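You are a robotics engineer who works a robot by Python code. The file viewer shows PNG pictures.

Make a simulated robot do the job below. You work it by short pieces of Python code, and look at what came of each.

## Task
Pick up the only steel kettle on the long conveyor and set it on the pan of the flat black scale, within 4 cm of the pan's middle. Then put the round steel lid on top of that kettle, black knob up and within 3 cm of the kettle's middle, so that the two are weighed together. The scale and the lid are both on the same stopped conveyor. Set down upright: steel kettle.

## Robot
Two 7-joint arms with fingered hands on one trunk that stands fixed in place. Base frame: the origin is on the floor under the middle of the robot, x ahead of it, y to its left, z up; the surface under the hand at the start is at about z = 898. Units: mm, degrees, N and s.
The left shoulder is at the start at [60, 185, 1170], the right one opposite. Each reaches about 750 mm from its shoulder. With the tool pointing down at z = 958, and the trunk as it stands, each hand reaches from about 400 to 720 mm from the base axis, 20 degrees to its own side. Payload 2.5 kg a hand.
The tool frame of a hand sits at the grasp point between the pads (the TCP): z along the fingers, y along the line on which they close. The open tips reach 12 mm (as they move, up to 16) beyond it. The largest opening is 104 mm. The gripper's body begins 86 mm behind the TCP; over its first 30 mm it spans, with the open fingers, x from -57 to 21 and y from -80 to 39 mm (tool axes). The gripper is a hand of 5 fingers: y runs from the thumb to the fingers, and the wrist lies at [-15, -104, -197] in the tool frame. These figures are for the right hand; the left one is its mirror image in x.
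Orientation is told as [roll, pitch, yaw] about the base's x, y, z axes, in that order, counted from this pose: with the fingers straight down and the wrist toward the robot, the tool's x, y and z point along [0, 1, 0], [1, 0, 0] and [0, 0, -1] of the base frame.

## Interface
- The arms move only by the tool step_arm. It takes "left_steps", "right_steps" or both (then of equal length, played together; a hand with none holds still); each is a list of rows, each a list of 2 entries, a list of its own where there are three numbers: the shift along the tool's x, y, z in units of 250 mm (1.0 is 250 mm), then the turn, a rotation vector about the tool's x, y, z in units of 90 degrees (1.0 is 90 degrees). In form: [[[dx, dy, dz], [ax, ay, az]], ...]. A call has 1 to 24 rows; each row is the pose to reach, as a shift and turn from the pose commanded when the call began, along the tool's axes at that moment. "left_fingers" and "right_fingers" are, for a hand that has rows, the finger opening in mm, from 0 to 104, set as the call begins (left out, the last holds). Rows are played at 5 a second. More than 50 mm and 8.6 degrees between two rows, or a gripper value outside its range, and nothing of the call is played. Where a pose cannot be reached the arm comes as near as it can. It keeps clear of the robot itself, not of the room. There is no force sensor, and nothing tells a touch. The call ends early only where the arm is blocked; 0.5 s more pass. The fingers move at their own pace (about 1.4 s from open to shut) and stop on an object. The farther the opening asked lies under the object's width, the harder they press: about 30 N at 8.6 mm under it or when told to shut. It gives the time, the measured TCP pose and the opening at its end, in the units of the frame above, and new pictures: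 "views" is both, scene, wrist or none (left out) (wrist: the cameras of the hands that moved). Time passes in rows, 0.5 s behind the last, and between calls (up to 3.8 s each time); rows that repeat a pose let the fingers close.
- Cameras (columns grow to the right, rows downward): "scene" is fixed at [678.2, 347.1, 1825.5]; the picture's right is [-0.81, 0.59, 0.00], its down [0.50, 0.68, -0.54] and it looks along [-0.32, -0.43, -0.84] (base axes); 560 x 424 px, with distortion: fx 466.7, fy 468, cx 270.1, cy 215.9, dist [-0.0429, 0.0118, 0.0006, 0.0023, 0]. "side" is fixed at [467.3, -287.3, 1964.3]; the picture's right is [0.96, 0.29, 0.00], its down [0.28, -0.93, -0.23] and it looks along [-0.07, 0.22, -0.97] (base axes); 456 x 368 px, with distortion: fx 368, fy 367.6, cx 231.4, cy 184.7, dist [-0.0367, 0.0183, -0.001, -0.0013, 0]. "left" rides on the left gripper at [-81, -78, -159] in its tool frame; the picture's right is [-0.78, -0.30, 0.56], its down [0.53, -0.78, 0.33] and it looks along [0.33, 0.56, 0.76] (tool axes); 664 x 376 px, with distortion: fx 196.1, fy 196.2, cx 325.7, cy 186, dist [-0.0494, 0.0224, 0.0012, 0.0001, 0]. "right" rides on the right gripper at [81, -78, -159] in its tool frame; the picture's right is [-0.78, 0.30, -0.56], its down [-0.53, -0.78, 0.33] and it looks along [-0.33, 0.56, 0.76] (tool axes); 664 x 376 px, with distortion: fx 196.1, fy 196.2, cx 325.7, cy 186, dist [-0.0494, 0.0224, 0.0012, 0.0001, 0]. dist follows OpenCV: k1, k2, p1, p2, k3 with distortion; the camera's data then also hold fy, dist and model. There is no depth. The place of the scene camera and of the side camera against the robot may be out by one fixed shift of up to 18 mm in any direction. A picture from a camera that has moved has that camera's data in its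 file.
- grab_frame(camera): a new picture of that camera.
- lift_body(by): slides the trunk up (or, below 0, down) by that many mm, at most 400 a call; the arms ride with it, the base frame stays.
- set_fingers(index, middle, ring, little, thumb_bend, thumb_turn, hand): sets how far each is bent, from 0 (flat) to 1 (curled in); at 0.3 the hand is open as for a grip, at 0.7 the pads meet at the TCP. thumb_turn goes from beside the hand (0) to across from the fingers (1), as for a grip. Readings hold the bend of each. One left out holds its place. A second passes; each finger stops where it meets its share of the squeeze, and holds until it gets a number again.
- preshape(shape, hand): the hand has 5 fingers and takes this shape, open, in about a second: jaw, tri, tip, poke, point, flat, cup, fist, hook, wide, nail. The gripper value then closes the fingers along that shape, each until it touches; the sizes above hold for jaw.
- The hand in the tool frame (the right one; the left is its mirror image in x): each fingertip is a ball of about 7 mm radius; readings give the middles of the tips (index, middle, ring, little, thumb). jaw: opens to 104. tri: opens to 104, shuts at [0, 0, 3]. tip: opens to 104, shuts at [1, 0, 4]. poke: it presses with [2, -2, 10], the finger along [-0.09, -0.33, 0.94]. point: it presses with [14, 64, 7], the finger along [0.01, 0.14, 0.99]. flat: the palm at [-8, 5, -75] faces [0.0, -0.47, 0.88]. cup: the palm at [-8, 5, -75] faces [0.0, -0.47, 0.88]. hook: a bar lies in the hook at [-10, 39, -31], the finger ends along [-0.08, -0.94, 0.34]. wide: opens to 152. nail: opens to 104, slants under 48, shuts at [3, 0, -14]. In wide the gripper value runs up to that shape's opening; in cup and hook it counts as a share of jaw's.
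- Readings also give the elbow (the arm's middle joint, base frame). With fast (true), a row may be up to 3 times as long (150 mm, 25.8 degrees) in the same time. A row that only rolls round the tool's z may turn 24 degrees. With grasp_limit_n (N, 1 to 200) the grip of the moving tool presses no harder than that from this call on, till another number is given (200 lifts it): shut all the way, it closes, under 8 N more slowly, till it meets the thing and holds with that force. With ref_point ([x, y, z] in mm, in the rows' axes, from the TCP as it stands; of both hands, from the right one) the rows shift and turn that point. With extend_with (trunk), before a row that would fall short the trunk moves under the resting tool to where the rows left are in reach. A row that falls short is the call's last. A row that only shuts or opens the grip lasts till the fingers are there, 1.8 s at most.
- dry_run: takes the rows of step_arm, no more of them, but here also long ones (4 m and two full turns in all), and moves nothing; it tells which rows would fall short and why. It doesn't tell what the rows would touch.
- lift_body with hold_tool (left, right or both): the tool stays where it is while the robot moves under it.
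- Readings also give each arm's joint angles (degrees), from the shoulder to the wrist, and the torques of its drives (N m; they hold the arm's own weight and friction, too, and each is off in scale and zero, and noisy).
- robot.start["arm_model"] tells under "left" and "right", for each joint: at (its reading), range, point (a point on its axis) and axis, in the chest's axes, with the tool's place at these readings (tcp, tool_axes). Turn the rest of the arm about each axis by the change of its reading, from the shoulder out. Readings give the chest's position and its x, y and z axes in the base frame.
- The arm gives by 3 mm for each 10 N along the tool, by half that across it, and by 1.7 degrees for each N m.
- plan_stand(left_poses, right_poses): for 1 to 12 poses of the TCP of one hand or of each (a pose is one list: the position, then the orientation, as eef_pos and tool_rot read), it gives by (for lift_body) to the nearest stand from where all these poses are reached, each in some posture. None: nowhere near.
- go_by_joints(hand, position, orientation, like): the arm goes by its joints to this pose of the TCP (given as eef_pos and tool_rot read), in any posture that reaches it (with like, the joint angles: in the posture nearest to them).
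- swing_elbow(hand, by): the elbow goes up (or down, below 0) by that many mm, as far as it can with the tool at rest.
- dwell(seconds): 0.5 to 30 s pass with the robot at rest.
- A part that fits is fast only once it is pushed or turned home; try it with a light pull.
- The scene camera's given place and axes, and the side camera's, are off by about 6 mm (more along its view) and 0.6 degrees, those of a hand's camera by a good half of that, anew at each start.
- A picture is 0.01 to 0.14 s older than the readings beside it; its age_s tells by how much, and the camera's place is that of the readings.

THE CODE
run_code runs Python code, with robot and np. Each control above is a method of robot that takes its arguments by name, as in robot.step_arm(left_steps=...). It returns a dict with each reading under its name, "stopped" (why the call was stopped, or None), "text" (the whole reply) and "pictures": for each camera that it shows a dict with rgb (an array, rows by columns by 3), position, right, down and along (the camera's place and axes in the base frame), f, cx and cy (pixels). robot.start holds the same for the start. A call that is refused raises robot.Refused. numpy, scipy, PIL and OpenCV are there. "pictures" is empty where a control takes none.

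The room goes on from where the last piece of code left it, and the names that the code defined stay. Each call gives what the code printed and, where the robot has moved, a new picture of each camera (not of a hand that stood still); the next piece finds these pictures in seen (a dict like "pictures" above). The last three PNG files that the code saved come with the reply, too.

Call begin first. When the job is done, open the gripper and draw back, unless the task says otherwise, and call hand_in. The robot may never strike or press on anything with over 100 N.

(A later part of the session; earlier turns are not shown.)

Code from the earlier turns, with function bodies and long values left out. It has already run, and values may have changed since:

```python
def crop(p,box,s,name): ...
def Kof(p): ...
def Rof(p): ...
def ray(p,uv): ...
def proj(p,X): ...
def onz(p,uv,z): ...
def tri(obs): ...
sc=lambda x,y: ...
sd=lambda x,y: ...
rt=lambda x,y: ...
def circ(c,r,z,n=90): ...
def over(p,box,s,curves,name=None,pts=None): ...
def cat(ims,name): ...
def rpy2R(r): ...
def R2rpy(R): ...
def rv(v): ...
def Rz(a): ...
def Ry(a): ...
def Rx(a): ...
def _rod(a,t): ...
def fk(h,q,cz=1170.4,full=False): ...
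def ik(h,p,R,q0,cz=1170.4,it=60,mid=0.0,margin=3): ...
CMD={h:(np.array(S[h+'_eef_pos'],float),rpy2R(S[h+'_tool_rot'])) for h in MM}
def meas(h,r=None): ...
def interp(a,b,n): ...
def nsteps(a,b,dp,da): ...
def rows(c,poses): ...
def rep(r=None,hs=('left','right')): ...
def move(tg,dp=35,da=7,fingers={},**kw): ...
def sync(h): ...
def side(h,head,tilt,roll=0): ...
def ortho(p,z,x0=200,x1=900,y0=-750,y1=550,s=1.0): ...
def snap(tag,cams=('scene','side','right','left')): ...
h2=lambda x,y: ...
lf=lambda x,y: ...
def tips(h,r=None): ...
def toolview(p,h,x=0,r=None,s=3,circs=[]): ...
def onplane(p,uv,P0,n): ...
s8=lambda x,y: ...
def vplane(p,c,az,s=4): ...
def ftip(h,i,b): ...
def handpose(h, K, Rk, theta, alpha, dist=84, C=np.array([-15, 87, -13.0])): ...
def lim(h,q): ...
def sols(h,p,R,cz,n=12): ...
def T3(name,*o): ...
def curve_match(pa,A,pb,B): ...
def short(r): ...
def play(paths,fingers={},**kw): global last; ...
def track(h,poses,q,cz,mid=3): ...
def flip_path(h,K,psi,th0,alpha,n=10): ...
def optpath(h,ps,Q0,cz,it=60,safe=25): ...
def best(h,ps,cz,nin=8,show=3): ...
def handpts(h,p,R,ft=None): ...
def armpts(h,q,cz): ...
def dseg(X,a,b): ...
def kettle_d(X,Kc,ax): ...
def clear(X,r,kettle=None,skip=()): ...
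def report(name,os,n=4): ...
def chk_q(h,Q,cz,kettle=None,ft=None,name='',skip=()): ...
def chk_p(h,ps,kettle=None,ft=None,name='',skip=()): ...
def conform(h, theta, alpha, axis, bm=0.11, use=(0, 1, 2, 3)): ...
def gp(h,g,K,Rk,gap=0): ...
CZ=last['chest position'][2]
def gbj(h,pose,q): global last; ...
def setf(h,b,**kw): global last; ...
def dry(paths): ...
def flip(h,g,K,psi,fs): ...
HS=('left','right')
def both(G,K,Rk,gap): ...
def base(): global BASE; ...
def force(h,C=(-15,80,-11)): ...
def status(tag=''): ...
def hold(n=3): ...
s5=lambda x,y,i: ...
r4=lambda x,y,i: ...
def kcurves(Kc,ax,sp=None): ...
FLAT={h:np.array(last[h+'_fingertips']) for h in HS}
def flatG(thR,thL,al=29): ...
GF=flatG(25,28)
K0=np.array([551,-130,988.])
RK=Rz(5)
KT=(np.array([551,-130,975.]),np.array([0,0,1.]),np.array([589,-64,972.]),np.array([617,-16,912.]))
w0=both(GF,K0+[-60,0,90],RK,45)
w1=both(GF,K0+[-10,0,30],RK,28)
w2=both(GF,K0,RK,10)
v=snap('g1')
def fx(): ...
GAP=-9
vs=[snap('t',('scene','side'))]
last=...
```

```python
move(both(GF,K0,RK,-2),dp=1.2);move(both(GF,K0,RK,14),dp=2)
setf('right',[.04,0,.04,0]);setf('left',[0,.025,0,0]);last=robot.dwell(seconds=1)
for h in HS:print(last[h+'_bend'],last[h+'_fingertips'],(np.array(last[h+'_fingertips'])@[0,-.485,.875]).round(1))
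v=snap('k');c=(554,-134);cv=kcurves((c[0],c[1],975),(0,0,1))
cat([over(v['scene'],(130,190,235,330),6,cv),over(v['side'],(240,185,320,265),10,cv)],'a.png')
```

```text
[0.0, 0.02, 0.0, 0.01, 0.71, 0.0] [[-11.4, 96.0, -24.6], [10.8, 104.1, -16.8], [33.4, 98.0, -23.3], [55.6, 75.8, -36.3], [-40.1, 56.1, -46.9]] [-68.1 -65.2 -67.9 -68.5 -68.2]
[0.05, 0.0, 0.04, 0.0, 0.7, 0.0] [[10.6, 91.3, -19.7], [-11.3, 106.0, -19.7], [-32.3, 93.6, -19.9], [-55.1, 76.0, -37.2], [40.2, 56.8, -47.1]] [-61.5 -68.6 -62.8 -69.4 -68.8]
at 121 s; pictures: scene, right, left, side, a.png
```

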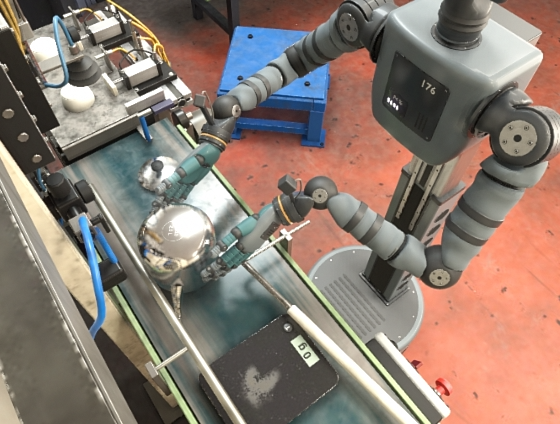

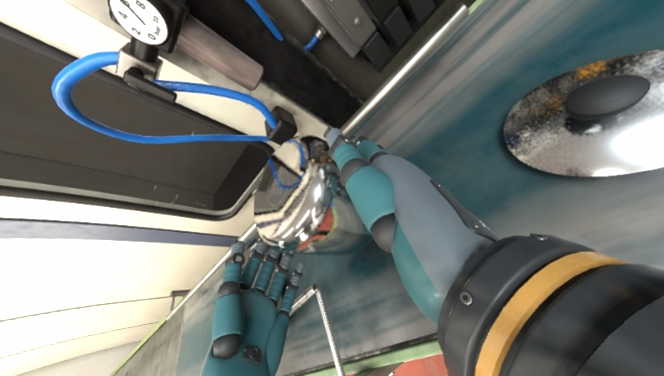

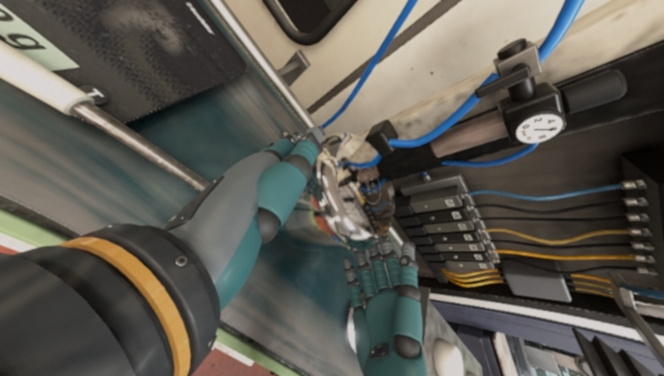

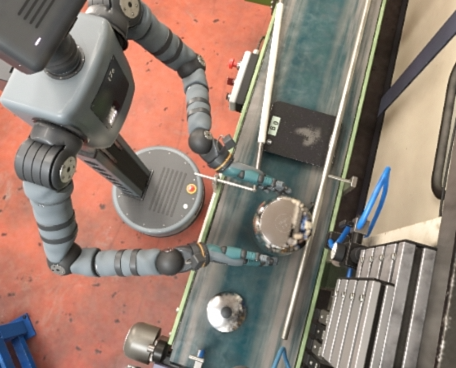

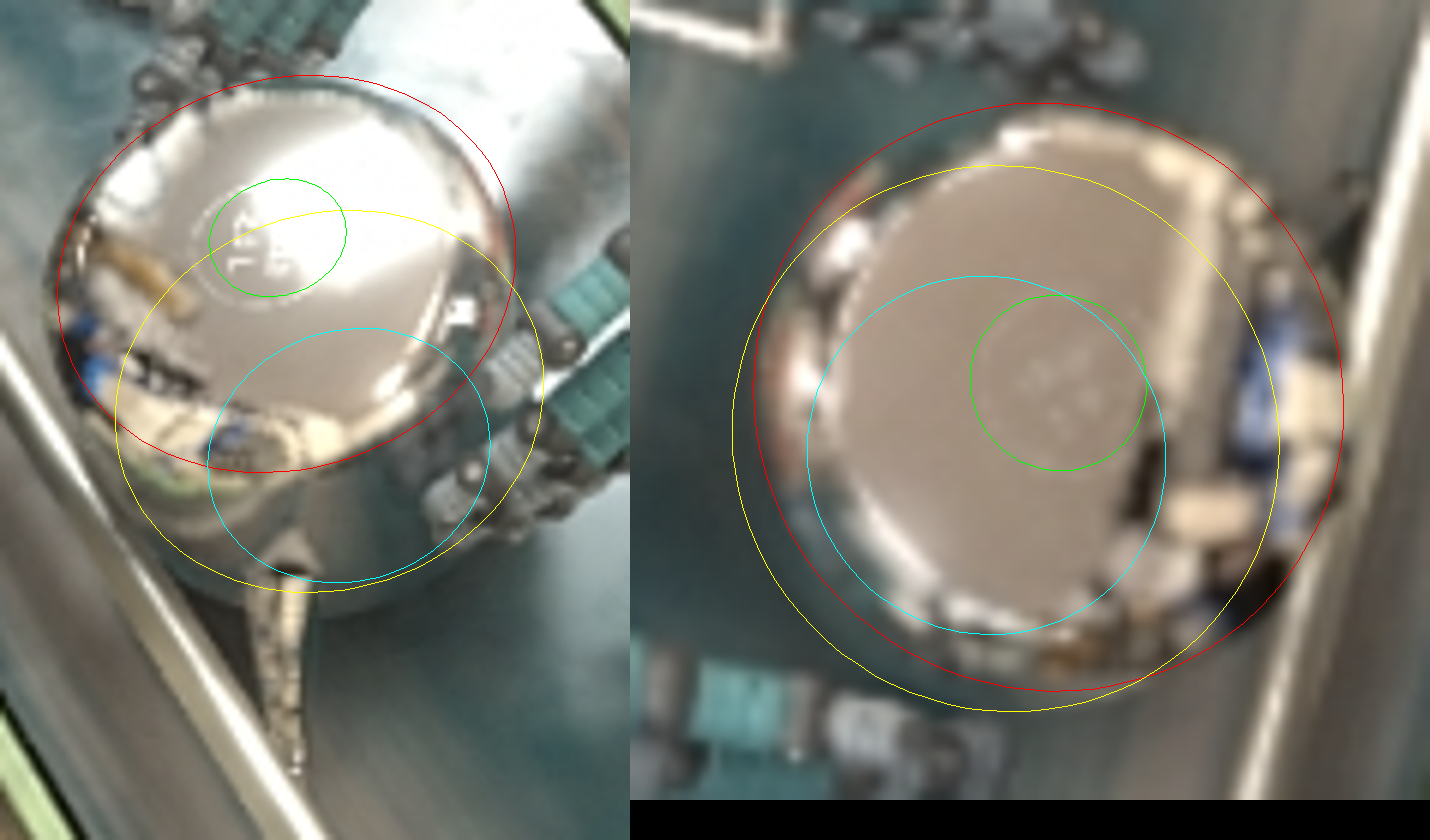

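```python
setf('left',[0,.035,0,0]);last=robot.dwell(seconds=.5);print(last['left_fingertips'])
def triG(thR,thL,al=29,d=79.5):
    return {'right':dict(theta=thR,alpha=al,dist=d,C=np.array([-11,92.5,-19.8])),'left':dict(theta=thL,alpha=al,dist=d,C=np.array([-10.8,101.5,-15]))}
GT=triG(25,30);K0=np.array([558,-130,984.]);RK=Rz(2)
for h in HS:chk_p(h,[both(GT,K0,RK,0)[h],both(GT,K0+[-40,-20,10],RK,0)[h],both(GT,(470,-195,984),Rz(8),0)[h]],None)
move(both(GT,K0,RK,7),dp=3);base()
for gap in [1,-3,-8]:
    ok=move(both(GT,K0,RK,gap),dp=1.5);status(str(gap))
GAP=-8;vs=[snap('t',('scene','side'))]
move(both(GT,K0+[-3,0,11],RK,GAP),dp=2.5);status('lift');vs.append(snap('t',('scene','side')))
move(both(GT,K0+[-40,-20,11],RK,GAP),dp=5);status('mv');vs.append(snap('t',('scene','side')))
for k in range(4):
    last=robot.dwell(seconds=0.5+.15*k);print(last['time_s'],fx(),last['left_joint torques'][4:],last['right_joint torques'][4:])
vs.append(snap('t',('scene','side')))
move(both(GT,K0+[-40,-20,1],RK,GAP),dp=2.5);status('down')
cat([over(v['scene'],(130,160,240,330),4,[]) for v in vs],'b.png')
cat([over(v['side'],(225,180,320,275),5,[]) for v in vs],'c.png')
```

```text
[[-11.4, 96.0, -24.6], [11.0, 102.5, -16.5], [33.4, 98.0, -23.3], [55.6, 75.8, -36.3], [-40.1, 56.1, -46.9]]
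left [('nearrail', 16), ('rod', 16), ('post', 41), ('belt', 54)]
right [('belt', 46), ('farrail', 65), ('lidring', 66), ('lid', 76)]
1 | l e=[ 0.4 -1.3 -0. ] a=[-0.  -0.   0.2] F=[-2.   1.6  0.7] fd=[0. 0. 0. 0.] | r e=[-1.4  0.5 -0.6] a=[ 0.2  0.  -0.1] F=[-1.7 -0.1  0.3] fd=[0. 0. 0. 0.]
-3 | l e=[ 0.7  0.2 -1.2] a=[ 0.3 -0.1  0.3] F=[-0.9 -1.6  0.1] fd=[0. 0. 0. 0.] | r e=[-0.1 -1.  -0.4] a=[ 0.2  0.  -0.3] F=[ 2.2  2.7 -0.7] fd=[0. 0. 0. 0.]
-8 | l e=[ 2.5  3.9 -1.8] a=[0.6 0.  1. ] F=[-0.8 -5.9  0.7] fd=[0.8 1.5 0.  0. ] | r e=[ 1.3 -2.8  0.6] a=[-0.3 -0.2 -1. ] F=[-3.4  6.5  0.6] fd=[-0.5  0.  -0.2  0. ]
lift | l e=[ 0.3  2.3 -1.7] a=[0.5 0.4 0.6] F=[ 1.8 -5.8  0.5] fd=[-0.9  0.8  0.   0. ] | r e=[-0.2 -3.9 -2.2] a=[-0.1  0.4 -0.9] F=[0.4 5.6 2. ] fd=[7.4 0.  2.2 0. ]
mv | l e=[3.2 4.7 2. ] a=[ 1.2 -0.7  1.1] F=[-1.8 -8.6 -4.3] fd=[-0.9 -2.9  0.   0. ] | r e=[-0.2 -0.8  1.4] a=[-0.1 -0.2 -0.7] F=[-6.6  2.   0.8] fd=[8.8 0.  3.  0. ]
132.9 [[[0, 0, 1], [-5, 2, 0], [0, 0, 0]], [[0, 2, -2], [0, 0, 0], [-1, -3, 3]]] [-0.22, 2.59, -0.31] [1.13, 1.26, -0.28]
133.7 [[[0, 0, 1], [9, -4, 3], [0, 0, 0]], [[2, 4, -4], [0, 0, 0], [1, 5, -4]]] [-0.57, 2.39, -0.3] [1.05, 0.8, -0.35]
134.5 [[[0, 1, 0], [-3, 3, -2], [0, 0, 0]], [[4, 0, 3], [0, 0, 0], [7, -2, 3]]] [-0.23, 2.12, -0.35] [0.94, 1.34, -0.36]
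135.4 [[[0, 0, 1], [-10, 1, -2], [-2, 1, -1]], [[-3, 6, -5], [0, 0, 0], [1, 0, 1]]] [-0.44, 1.8, -0.28] [0.84, 1.33, -0.16]
down | l e=[2.6 1.9 0.9] a=[ 0.6 -0.1  0.9] F=[-4.8 -4.9 -1.5] fd=[0.2 1.6 2.4 0. ] | r e=[ 1.1 -6.1  2.3] a=[-0.6 -0.7 -1. ] F=[-11.    4.5  -0.3] fd=[-2.1  0.1 -2.6  0. ]
at 137 s; pictures: scene, right, left, side, b.png, c.png
```

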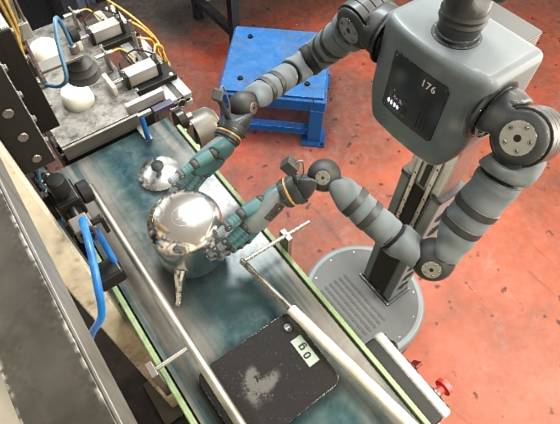

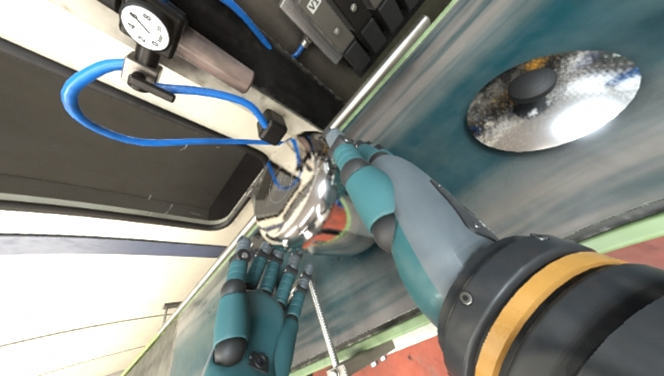

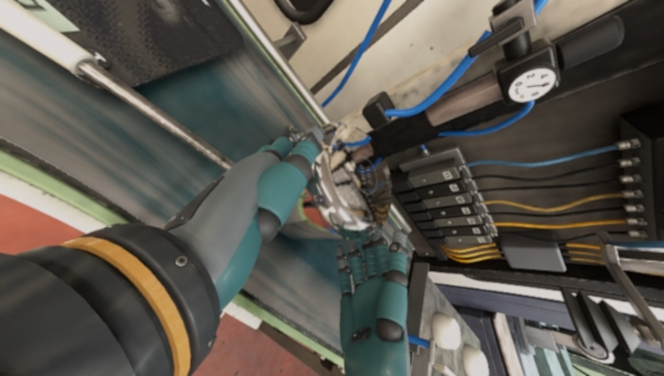

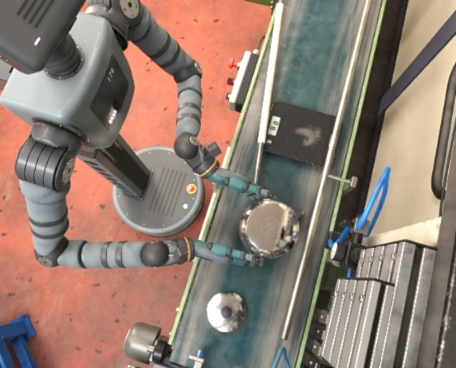

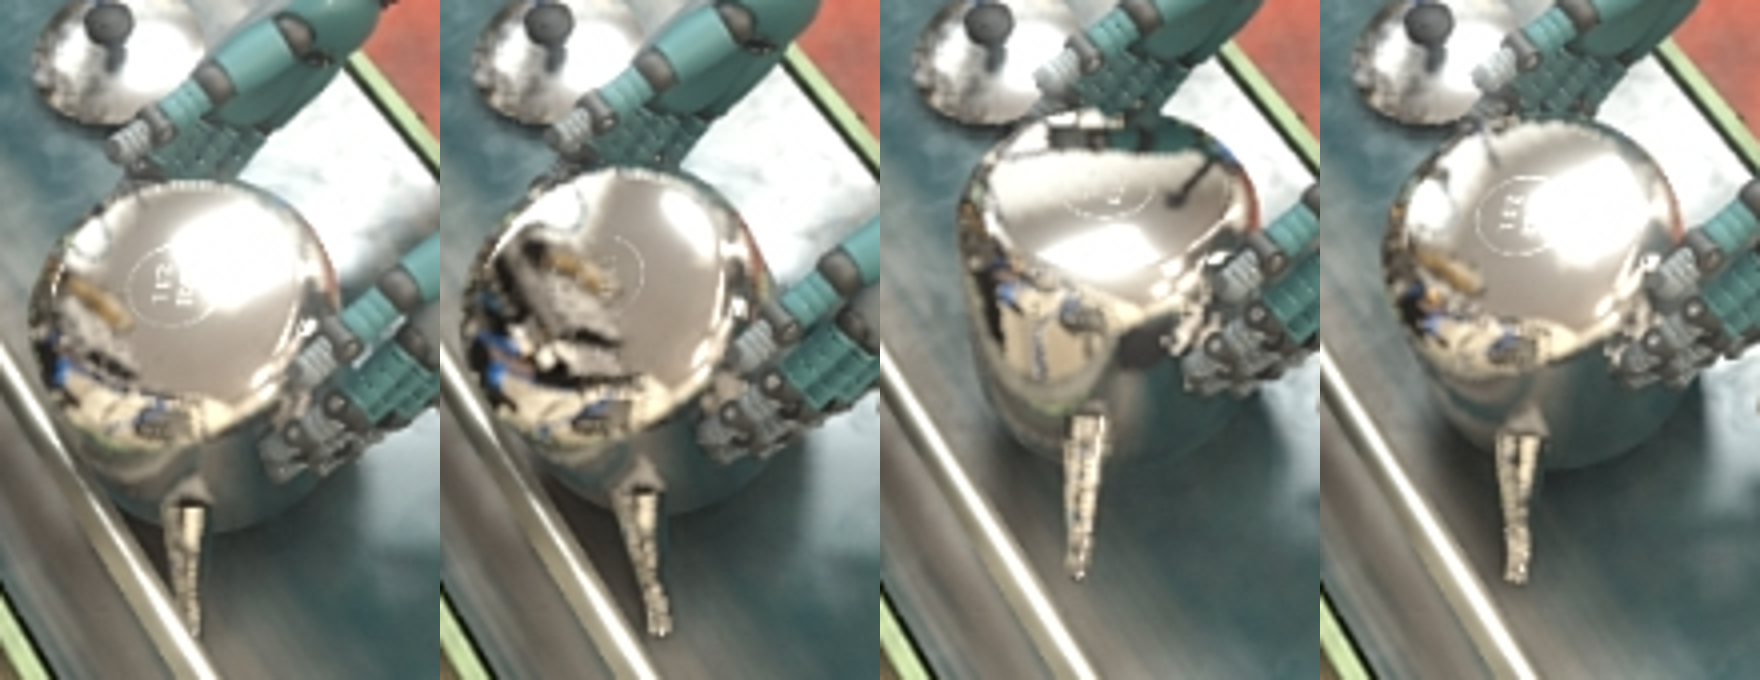

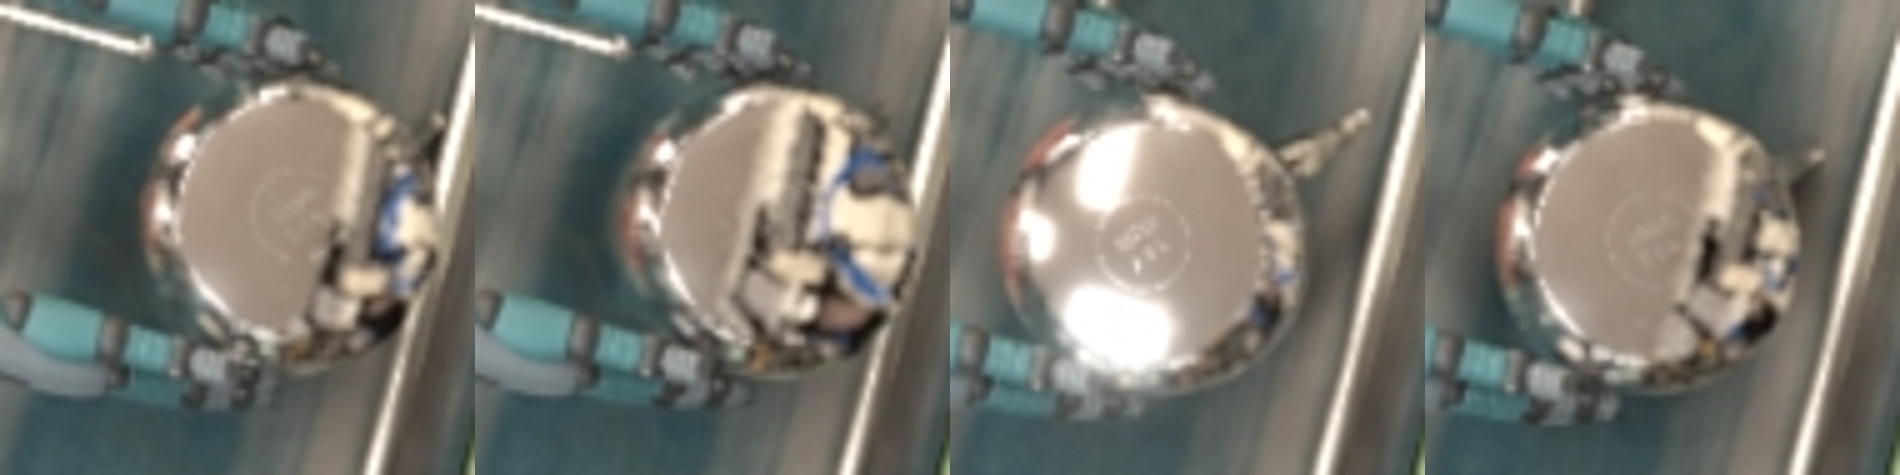

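```python
Kc=K0+[-40,-20,0]
move(both(GT,Kc,RK,0),dp=1.0);status('ease');move(both(GT,Kc,RK,18),dp=2.5)
last=robot.preshape(shape='flat',hand='right');last=robot.preshape(shape='flat',hand='left');last=robot.dwell(seconds=1)
for h in HS:print(last[h+'_bend'],last[h+'_fingertips'],(np.array(last[h+'_fingertips'])@[0,-.485,.875]).round(1))
def showk(c,ax=(0,0,1),name='a.png',v=None,extra=[]):
    v=v or snap('k');cv=kcurves(c,ax)+extra;ims=[]
    for cam,w,s in (('scene',70,6),('side',52,8)):
        u=proj(v[cam],c)[0].round().astype(int);box=(u[0]-w,u[1]-w,u[0]+w,u[1]+w);print(cam,box,s);ims.append(over(v[cam],box,s,cv))
    cat(ims,name);return v
v=showk((527,-154,975))
```

```text
ease | l e=[-0.9 -0.4 -0.1] a=[ 0.   0.1 -0.1] F=[-3.4  1.4  0.5] fd=[0.3 2.7 0.5 0. ] | r e=[-0.2 -0.8 -0.1] a=[ 0.2  0.  -0.2] F=[-8.7 -2.2  1.8] fd=[ 2.6  0.1 -0.4  0. ]
[0.0, 0.0, 0.0, 0.01, 0.71, 0.0] [[-12.3, 96.5, -24.7], [9.6, 106.1, -18.6], [33.0, 98.6, -23.6], [53.3, 75.2, -34.6], [-40.1, 56.1, -46.9]] [-68.4 -67.7 -68.5 -66.7 -68.2]
[0.0, 0.0, 0.0, 0.0, 0.7, 0.0] [[10.8, 94.1, -21.9], [-10.9, 105.9, -19.9], [-33.5, 98.0, -23.6], [-55.1, 76.0, -37.2], [40.2, 56.8, -47.1]] [-64.8 -68.8 -68.2 -69.4 -68.8]
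scene (np.int64(119), np.int64(165), np.int64(259), np.int64(305)) 6
side (np.int64(215), np.int64(179), np.int64(319), np.int64(283)) 8
at 144 s; pictures: scene, right, left, side, a.png
```

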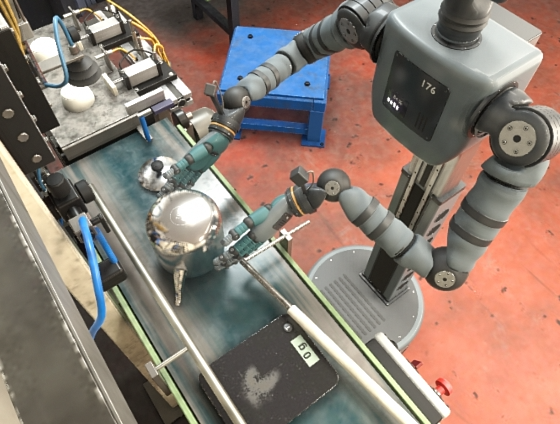

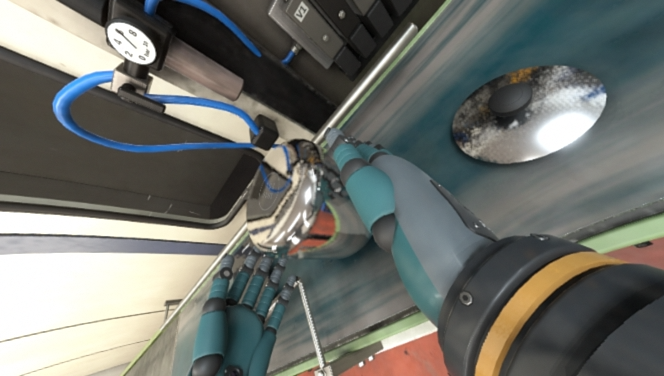

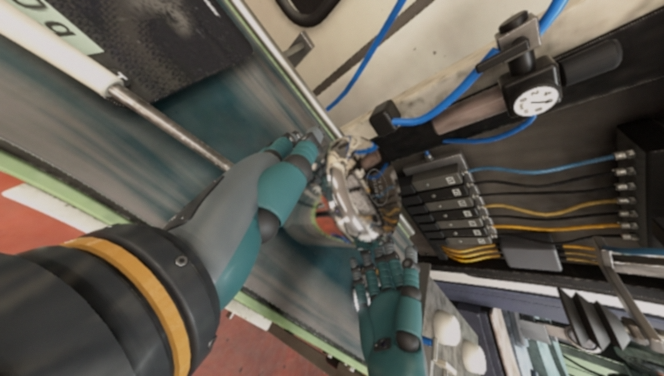

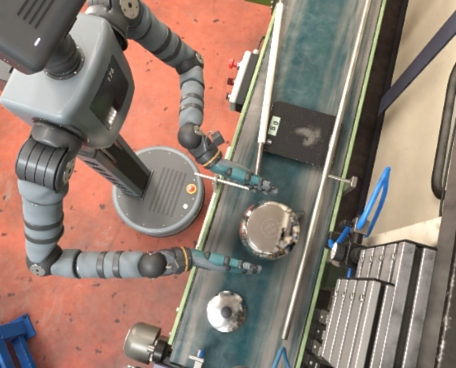

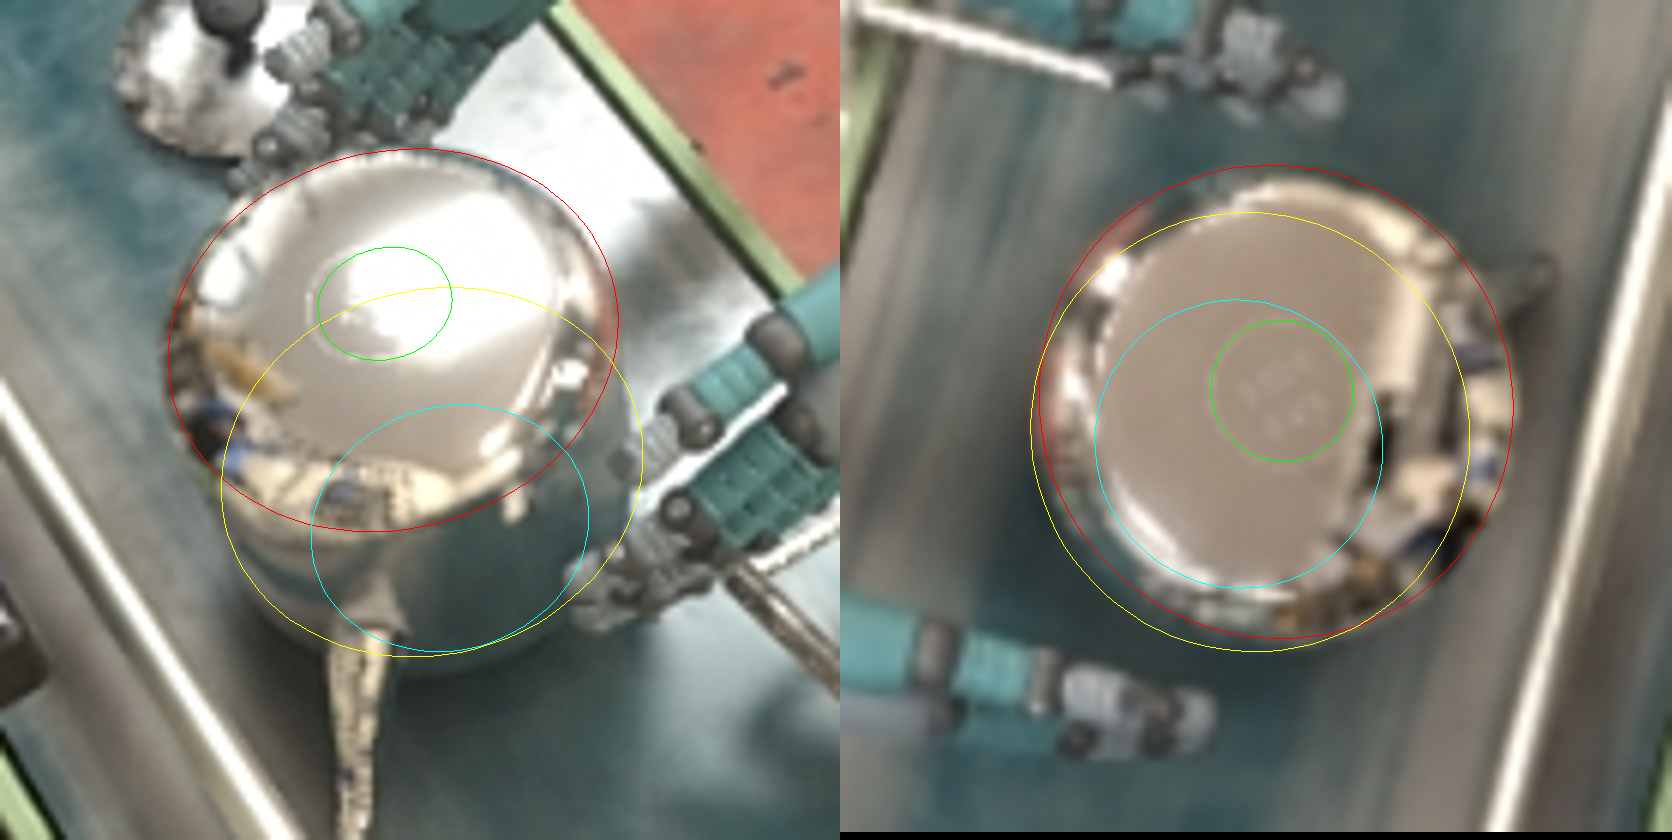

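```python
tp=onz(v['side'],(215+705/8-.5,179+270/8-.5),912);print(tp,np.degrees(np.arctan2(tp[1]+154,tp[0]-528)))
GF=flatG(25,32);K0=np.array([527,-150,983.]);RK=Rz(-7)
for h in HS:chk_p(h,interp(CMD[h],both(GF,K0,RK,10)[h],4)+[both(GF,K0,RK,0)[h],both(GF,(470,-195,984),Rz(10),0)[h]],None)
move(both(GF,K0,RK,14),dp=8,da=3);move(both(GF,K0,RK,6),dp=3);base()
for gap in [1,-2,-6,-13]:
    ok=move(both(GF,K0,RK,gap),dp=1.5);status(str(gap))
GAP=-13;vs=[snap('t',('scene','side'))]
move(both(GF,K0+[0,0,13],RK,GAP),dp=2.5);status('lift');vs.append(snap('t',('scene','side')))
for k in range(4):
    last=robot.dwell(seconds=0.5+.15*k);print(last['time_s'],fx(),last['left_joint torques'][4:],last['right_joint torques'][4:])
    if k%2:vs.append(snap('t',('scene','side')))
move(both(GF,K0+[0,0,2],RK,GAP),dp=2.5);status('down')
cat([over(v['scene'],(130,160,240,330),4,[]) for v in vs],'b.png')
cat([over(v['side'],(225,180,320,275),5,[]) for v in vs],'c.png')
```

```text
[616.05 -63.98 912.  ] 45.63133650882639
left [('nearrail', 3), ('rod', 3), ('post', 47), ('belt', 54)]
right [('belt', 46), ('lidring', 71), ('lid', 78), ('farrail', 106)]
1 | l e=[-0.5  1.1 -0.2] a=[-0.1 -0.2  0.2] F=[-1.   0.2  0.6] fd=[0.9 1.2 0.  0. ] | r e=[-0.5 -1.5 -0.5] a=[ 0.2  0.  -0.2] F=[0.6 1.1 0.6] fd=[2.1 0.  0.  0. ]
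-2 | l e=[ 1.3  1.1 -0.3] a=[ 0.2 -0.1  0.1] F=[ 1.3 -2.9 -0. ] fd=[1.8 1.4 0.  0. ] | r e=[ 0.1 -1.8  1.2] a=[ 0.1  0.1 -0.2] F=[-0.4  1.8 -0.1] fd=[5.7 0.  1.  0. ]
-6 | l e=[ 0.9  3.5 -0.3] a=[0.5 0.  0.8] F=[ 0.9 -7.5 -0.8] fd=[1.1 2.4 0.  0. ] | r e=[-0.7 -2.8 -0.1] a=[-0.2  0.  -0.8] F=[0.5 5.9 0.2] fd=[4.3 0.  1.  0. ]
-13 | l e=[ 2.4  6.8 -2.1] a=[ 1.3 -0.3  1.6] F=[  1.2 -12.3  -1.7] fd=[3.1 2.8 0.8 0. ] | r e=[ 0.5 -6.5 -0.9] a=[-1.   0.3 -1.6] F=[ 2.7 11.4  0.2] fd=[5.9 0.2 2.1 0. ]
lift | l e=[ 3.9  6.6 -2.4] a=[1.3 0.2 2.1] F=[  0.5 -14.8   0.6] fd=[-0.7 -0.5 -0.8  0. ] | r e=[-0.2 -9.5 -2.1] a=[-0.8  0.6 -1.9] F=[ 0.8 13.5  2.9] fd=[ 2.9 -1.   0.   0. ]
154.1 [[[1, -1, 1], [2, 0, 0], [-1, -3, 2]], [[1, 3, -4], [1, 0, 1], [1, 0, -1]]] [0.95, 3.62, -0.37] [2.26, 2.17, -0.37]
154.8 [[[1, -1, 1], [2, 0, 0], [0, -2, 0]], [[1, 1, -4], [0, 0, 1], [1, 0, -1]]] [0.9, 3.4, -0.37] [2.17, 2.24, -0.36]
155.6 [[[0, -1, 0], [1, 0, -1], [0, -1, 0]], [[1, 1, -4], [0, 0, 1], [0, 0, 0]]] [0.91, 3.28, -0.4] [2.06, 2.27, -0.39]
156.5 [[[0, -1, 0], [1, 0, -1], [0, -1, 0]], [[1, 1, -4], [0, 0, 1], [1, -1, 0]]] [1.0, 3.31, -0.43] [2.07, 2.33, -0.41]
down | l e=[ 4.3  8.7 -1.9] a=[ 1.2 -0.1  2.1] F=[ -0.5 -14.8  -1.4] fd=[0.1 0.6 0.1 0. ] | r e=[ 0.6 -8.6 -1.8] a=[-0.8  0.6 -1.9] F=[ 3.2 12.8  1.3] fd=[ 3.9 -0.2  0.9  0. ]
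at 158 s; pictures: scene, right, left, side, b.png, c.png
```

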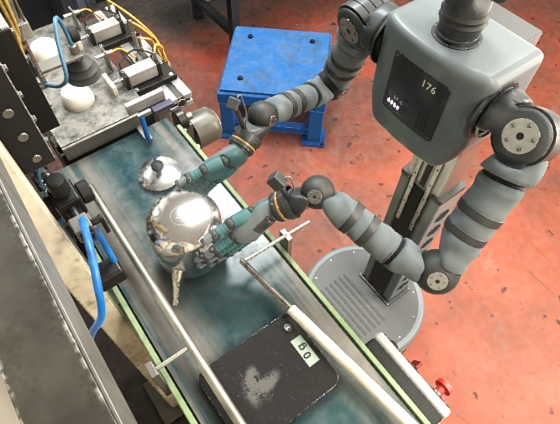

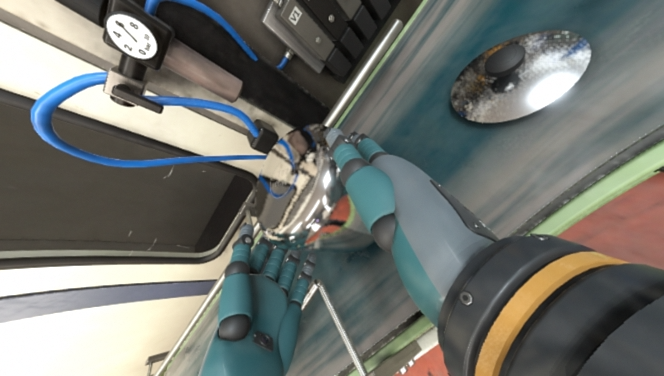

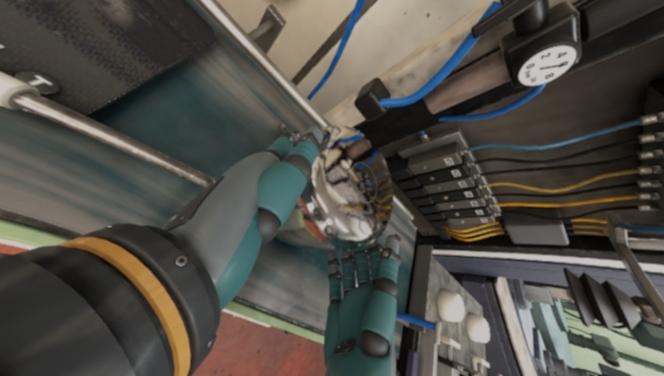

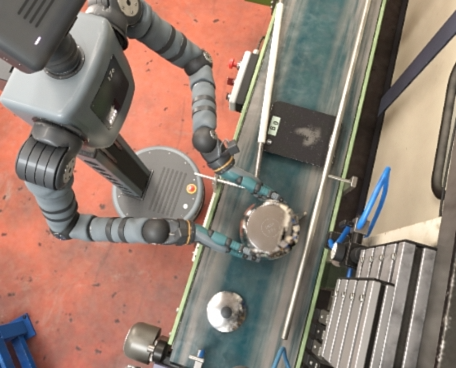

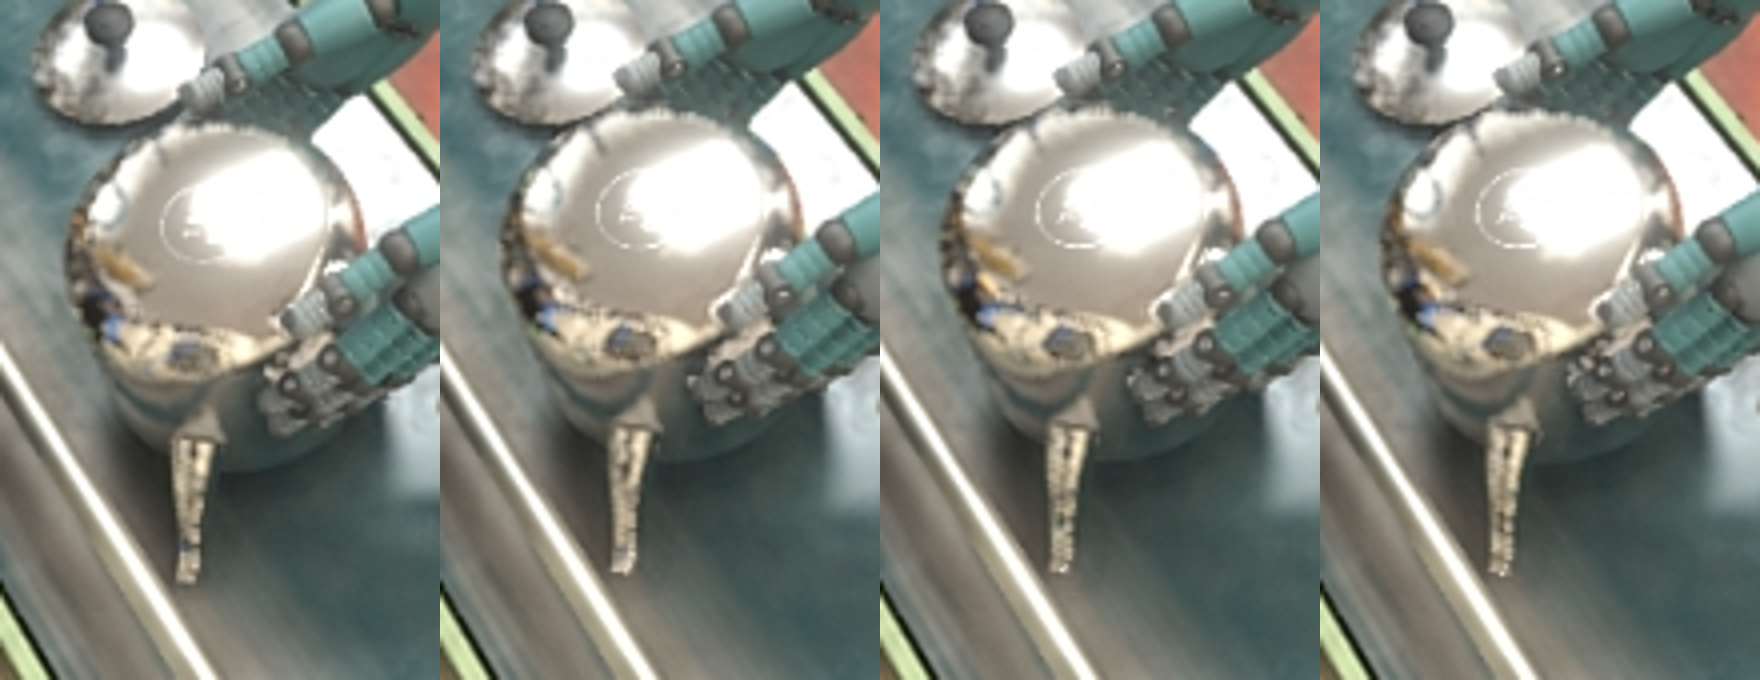

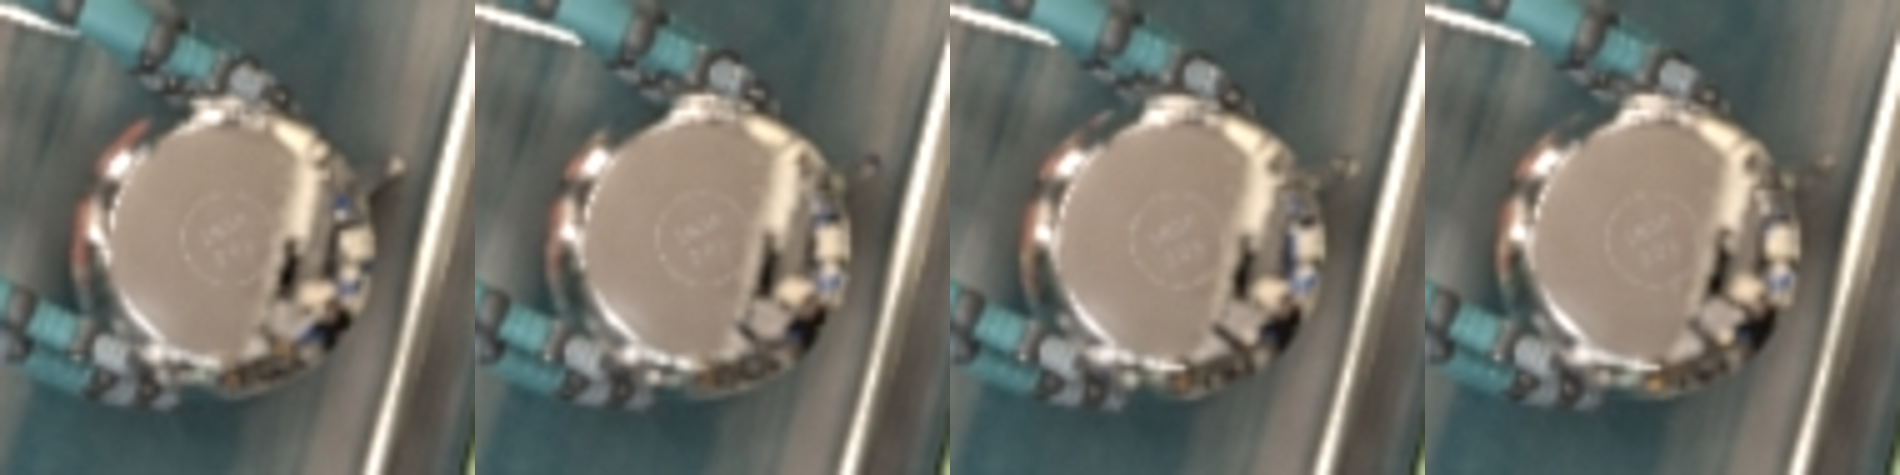

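```python
def sup(f):
    a=np.radians(f);pr=[(-77,52),(-68,58),(-55,68),(-35,75),(55,75),(70,70),(77,58)]
    return max(-z*np.cos(a)+r*abs(np.sin(a)) for z,r in pr)
print([round(sup(f)) for f in range(0,181,10)])
def flip(h,g,K,psi0,psi1,fs,gap=0,f0=0):
    return [gp(h,g,(K[0],K[1],900+sup(f+f0)+10),Rz(psi0+(psi1-psi0)*f/90)@Ry(f),gap) for f in fs]
fs=np.linspace(0,90,10)
for K1,p0,p1,tR,tL in [((455,-190),0,10,8,13),((455,-190),10,10,8,18),((450,-190),3,3,8,13)]:
    G=flatG(tR,tL);print(K1,p0,p1,tR,tL)
    for h in HS:
        ps=flip(h,G[h],K1,p0,p1,fs);o=best(h,ps,CZ,8,1);chk_q(h,o[0][3],CZ,None,FLAT[h])
```

```text
[77, 85, 90, 93, 92, 89, 86, 83, 80, 75, 83, 90, 96, 99, 99, 96, 92, 86, 77]
(455, -190) 0 10 8 13
left 1272.8 (np.float64(0.2), -23, 20) [  9.   3. -69. 102. 126.  52. -21.] [ 20. -32. -33. 101. 166.  99. -58.] [ 61. -45.  30.  53. 158. 107. -61.] [ 111.  181. 1007.] [ 241.    2. 1191.]
left [('post', 21), ('rod', 32), ('belt', 42), ('nearrail', 54)]
right 1272.8 (np.float64(0.3), 7, 25) [ -23.    1.   32.  114.  -90.   54. -165.] [   8.   49.    7.  117. -106.   84.  -81.] [ 76.  45. -69.  63. -79.  99. -80.] [ -30. -198. 1018.] [ 259. -363. 1230.]
right [('belt', 40), ('hoseB', 63), ('hoseC', 63), ('reg', 65)]
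(455, -190) 10 10 8 18
left 1272.8 (np.float64(0.1), 10, 21) [  6.  -8. -69.  97. -58. -63. 158.] [  44.  -11.  -51.   97.   20. -100.  159.] [ 72. -11. -55.  41.  77. -90. 150.] [  96.  132. 1010.] [ 313.  118. 1205.]
left [('post', 37), ('belt', 45), ('rod', 46), ('nearrail', 56)]
right 1272.8 (np.float64(0.2), -7, 17) [  87.   18.  154.  105.  -55. -115.  -85.] [116. -11. 130. 112. -80. -81. -25.] [ 105.   -8.  126.   63. -113.  -93.   37.] [ 313. -276. 1241.] [ 324. -162. 1330.]
right [('belt', 39), ('hoseB', 63), ('hoseC', 63), ('reg', 65)]
(450, -190) 3 3 8 13
left 1272.8 (np.float64(0.1), 13, 21) [  2.  -2. -64. 100. -61. -49. 156.] [ 44.  -7. -55. 102.  22. -96. 155.] [ 73. -10. -59.  45.  78. -89. 145.] [  77.  158. 1004.] [ 314.  121. 1207.]
left [('post', 27), ('rod', 35), ('belt', 42), ('hoseA', 49)]
right 1272.8 (np.float64(0.2), 0, 17) [-17.  78. -39. 112.  72.  38.  75.] [-27. 119.  -3. 120. 130. -13.  86.] [-66. 137.  39.  71. 147. -71.  92.] [  54. -445. 1203.] [ 255. -359. 1342.]
right [('belt', 39), ('hoseB', 61), ('hoseC', 61), ('slide', 80)]
at 158 s; pictures: none, as the robot has not moved
```

```python
def carry(G,A,B,gap,dp=6,da=2):
    # A,B = (K,Rk); rigid interpolation about the kettle's centre
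    n=nsteps(A,B,dp,da);ks=interp(A,B,n)
    return {h:[gp(h,G[h],k,R,gap) for k,R in ks] for h in HS}
def minclear(paths,skip=(),kettle=None):
    m=999
    for h,ps in paths.items():
        os=[clear(*handpts(h,p,R),kettle,skip) for p,R in ps];report(h,os);m=min(m,min(min(o.values()) for o in os))
    return m
K1=np.array([452,-190,983.]);A=(K0+[0,0,14],RK);B=(K1+[0,0,14],Rz(9))
pa=carry(GF,A,B,GAP)
if minclear(pa)>8:
    ok=move(both(GF,*A,GAP),dp=2.5) and play(pa);status('moved');v1_=snap('t',('scene','side'))
    ok=ok and move(both(GF,K1+[0,0,1],Rz(9),GAP),dp=2.5);status('down');rep()
    showk((453,-194,975))
```

```text
left [('nearrail', 29), ('rod', 29), ('post', 51), ('belt', 67)]
right [('belt', 61), ('lidring', 100), ('lid', 107), ('farrail', 117)]
moved | l e=[ 0.9  6.4 -2.2] a=[1.3 0.1 1.9] F=[ -2.9 -17.1   0.2] fd=[ 0.4  0.  -0.2  0. ] | r e=[  0.3 -10.7  -3. ] a=[-0.9  0.2 -2.2] F=[-10.2   7.8   6.6] fd=[ 3.4 -0.   0.3  0. ]
down | l e=[ 2.   7.7 -0.7] a=[ 1.2 -0.1  2. ] F=[ -1.5 -17.1  -2.3] fd=[ 0.7  0.1 -0.6  0. ] | r e=[ 3.1 -9.3 -0.3] a=[-1.1 -0.3 -2. ] F=[-11.1   6.2   3.6] fd=[2.8 0.4 0.6 0. ]
left pos [ 395.9 -193.4 1032.9] rot [-72.2, 26.7, 44.6] gap 0.0 err [ 2.   7.7 -0.7] [ 1.2 -0.1  2. ] q [33.4, -5.1, -81.8, 102.6, -23.9, -88.6, 169.9] elb [208.9, 142.3, 1050.6]
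right pos [ 390.9 -207.5 1025.7] rot [76.3, 21.0, -24.8] gap 0.0 err [ 3.1 -9.3 -0.3] [-1.1 -0.3 -2. ] q [-36.8, 53.9, 13.8, 120.9, 92.4, -21.8, 54.0] elb [-19.4, -405.7, 1135.4]
t 164.9 stopped None chest [2.6, -2.5, 1273.8]
scene (np.int64(138), np.int64(135), np.int64(278), np.int64(275)) 6
side (np.int64(184), np.int64(185), np.int64(288), np.int64(289)) 8
at 165 s; pictures: scene, right, left, side, a.png
```

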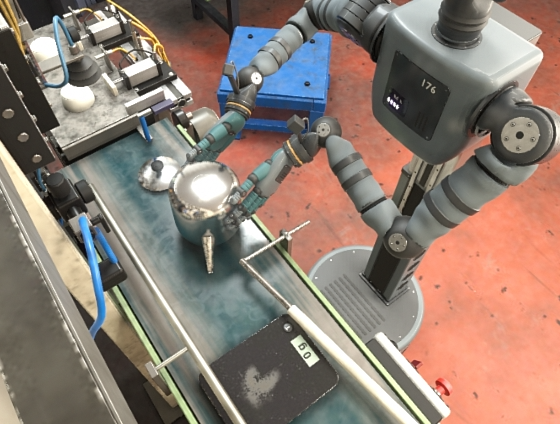

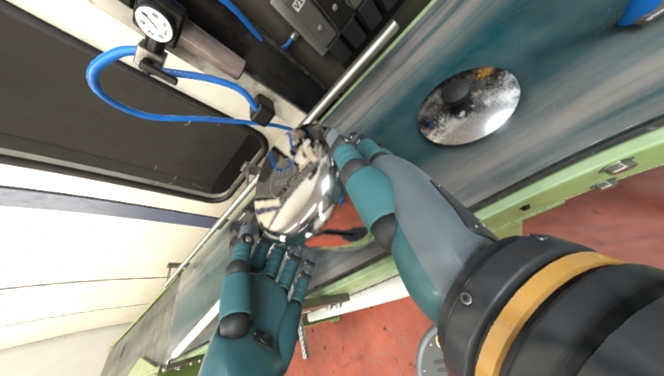

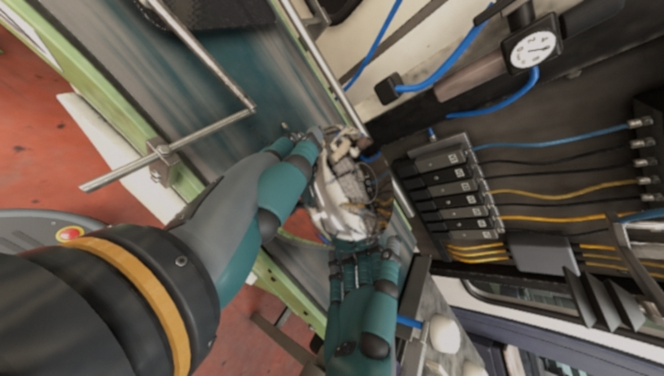

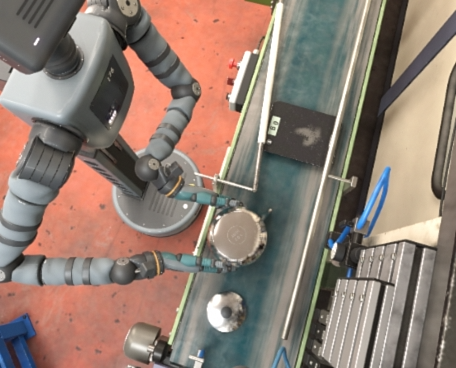

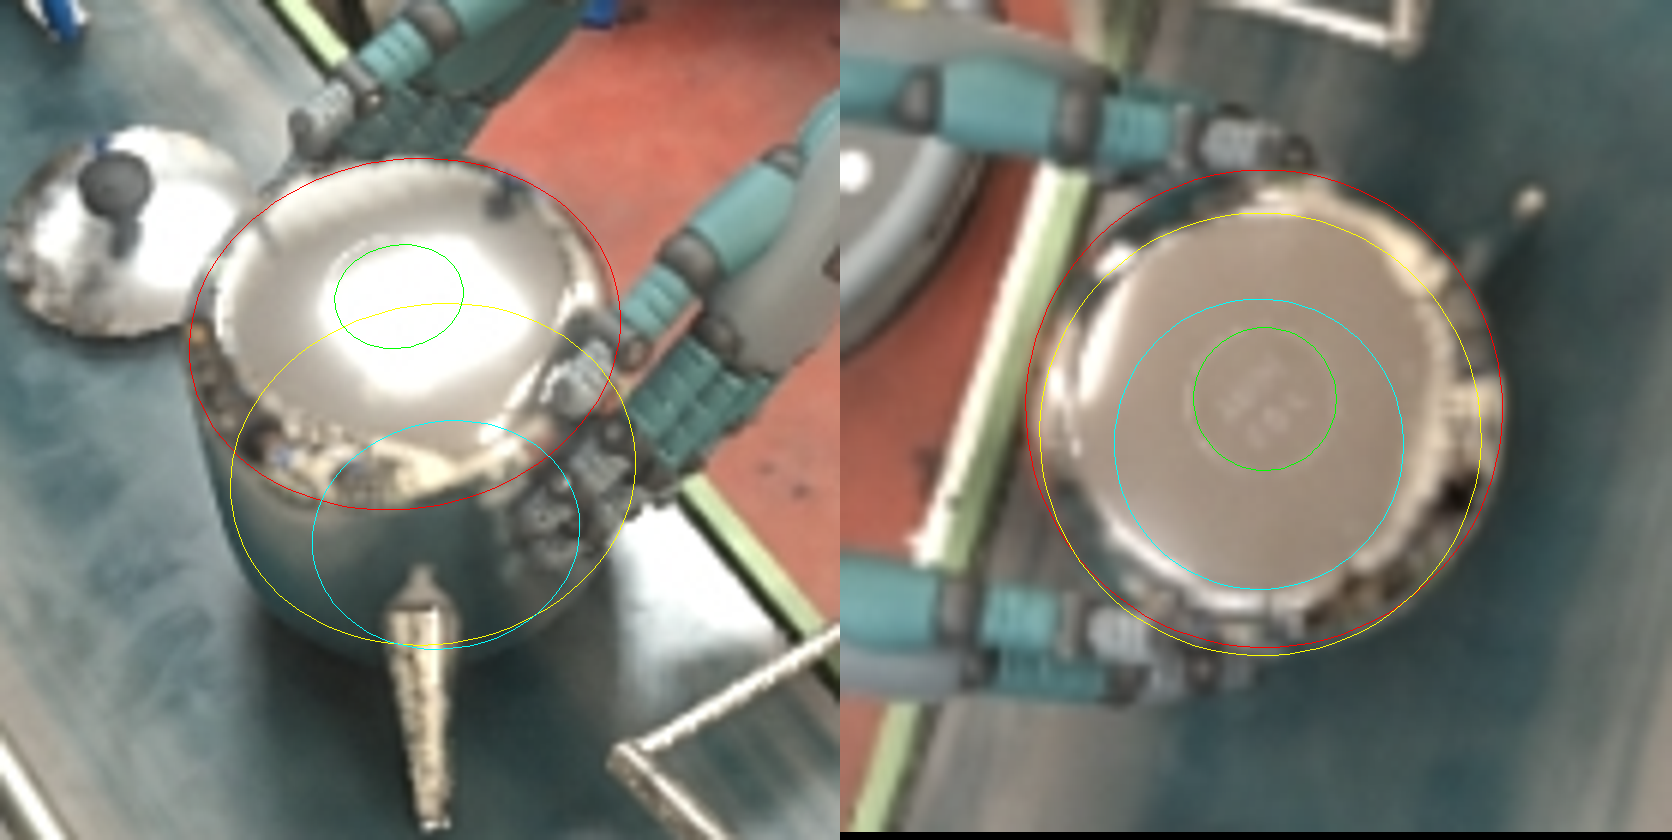

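```python
move(both(GF,K1,Rz(9),0),dp=1.3);move(both(GF,K1,Rz(9),12),dp=2.5);status('rel')
G1=flatG(15,14);PS=3
tg=both(G1,K1,Rz(PS),12)
pa={h:interp(CMD[h],tg[h],8) for h in HS}
if minclear(pa)>8:
    play(pa);rep()
    v=showk((453,-194,975))
    r=dry({h:[gp(h,G1[h],K1,Rz(PS),-13)]+flip(h,G1[h],K1,PS,PS,np.linspace(0,90,19),-13) for h in HS})
```

```text
rel | l e=[-0.4 -0.  -0.4] a=[-0. -0. -0.] F=[-5.  -0.7  0.2] fd=[-0.4  0.4 -3.5  0. ] | r e=[-0.6 -0.3 -0.1] a=[-0.1  0.1  0.1] F=[-8.9 -6.4  3.5] fd=[ 2.9 -0.8  2.7  0. ]
left [('post', 16), ('rod', 23), ('belt', 39), ('nearrail', 49)]
right [('belt', 40), ('lidring', 71), ('lid', 78), ('farrail', 164)]
left pos [ 379.9 -170.8 1012.3] rot [-82.9, 12.2, 32.5] gap 96.0 err [ 0.6 -0.1  0.4] [ 0.2  0.1 -0.3] q [18.0, 6.3, -79.4, 103.5, -51.3, -64.4, 167.7] elb [147.4, 194.8, 1017.9]
right pos [ 381.2 -217.5 1012.5] rot [82.6, 13.1, -26.9] gap 0.2 err [-1.1 -0.7 -0.6] [ 0.   0.  -0.1] q [-35.1, 34.1, 17.3, 116.1, 105.7, -27.6, 23.8] elb [-50.7, -338.9, 1081.5]
t 171.8 stopped None chest [2.4, -1.8, 1274.1]
scene (np.int64(138), np.int64(135), np.int64(278), np.int64(275)) 6
side (np.int64(184), np.int64(185), np.int64(288), np.int64(289)) 8
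every row is in reach
left fingertips at the last pose, as now bent (base frame): [[472.0, -122.0, 984.0], [447.0, -124.0, 978.0], [429.0, -128.0, 993.0], [412.0, -126.0, 1022.0], [510.0, -121.0, 1021.0]]
right fingertips at the last pose, as now bent (base frame): [[478.0, -255.0, 983.0], [453.0, -256.0, 978.0], [434.0, -261.0, 992.0], [420.0, -259.0, 1024.0], [517.0, -254.0, 1020.0]]
at 172 s; pictures: scene, right, left, side, a.png
```

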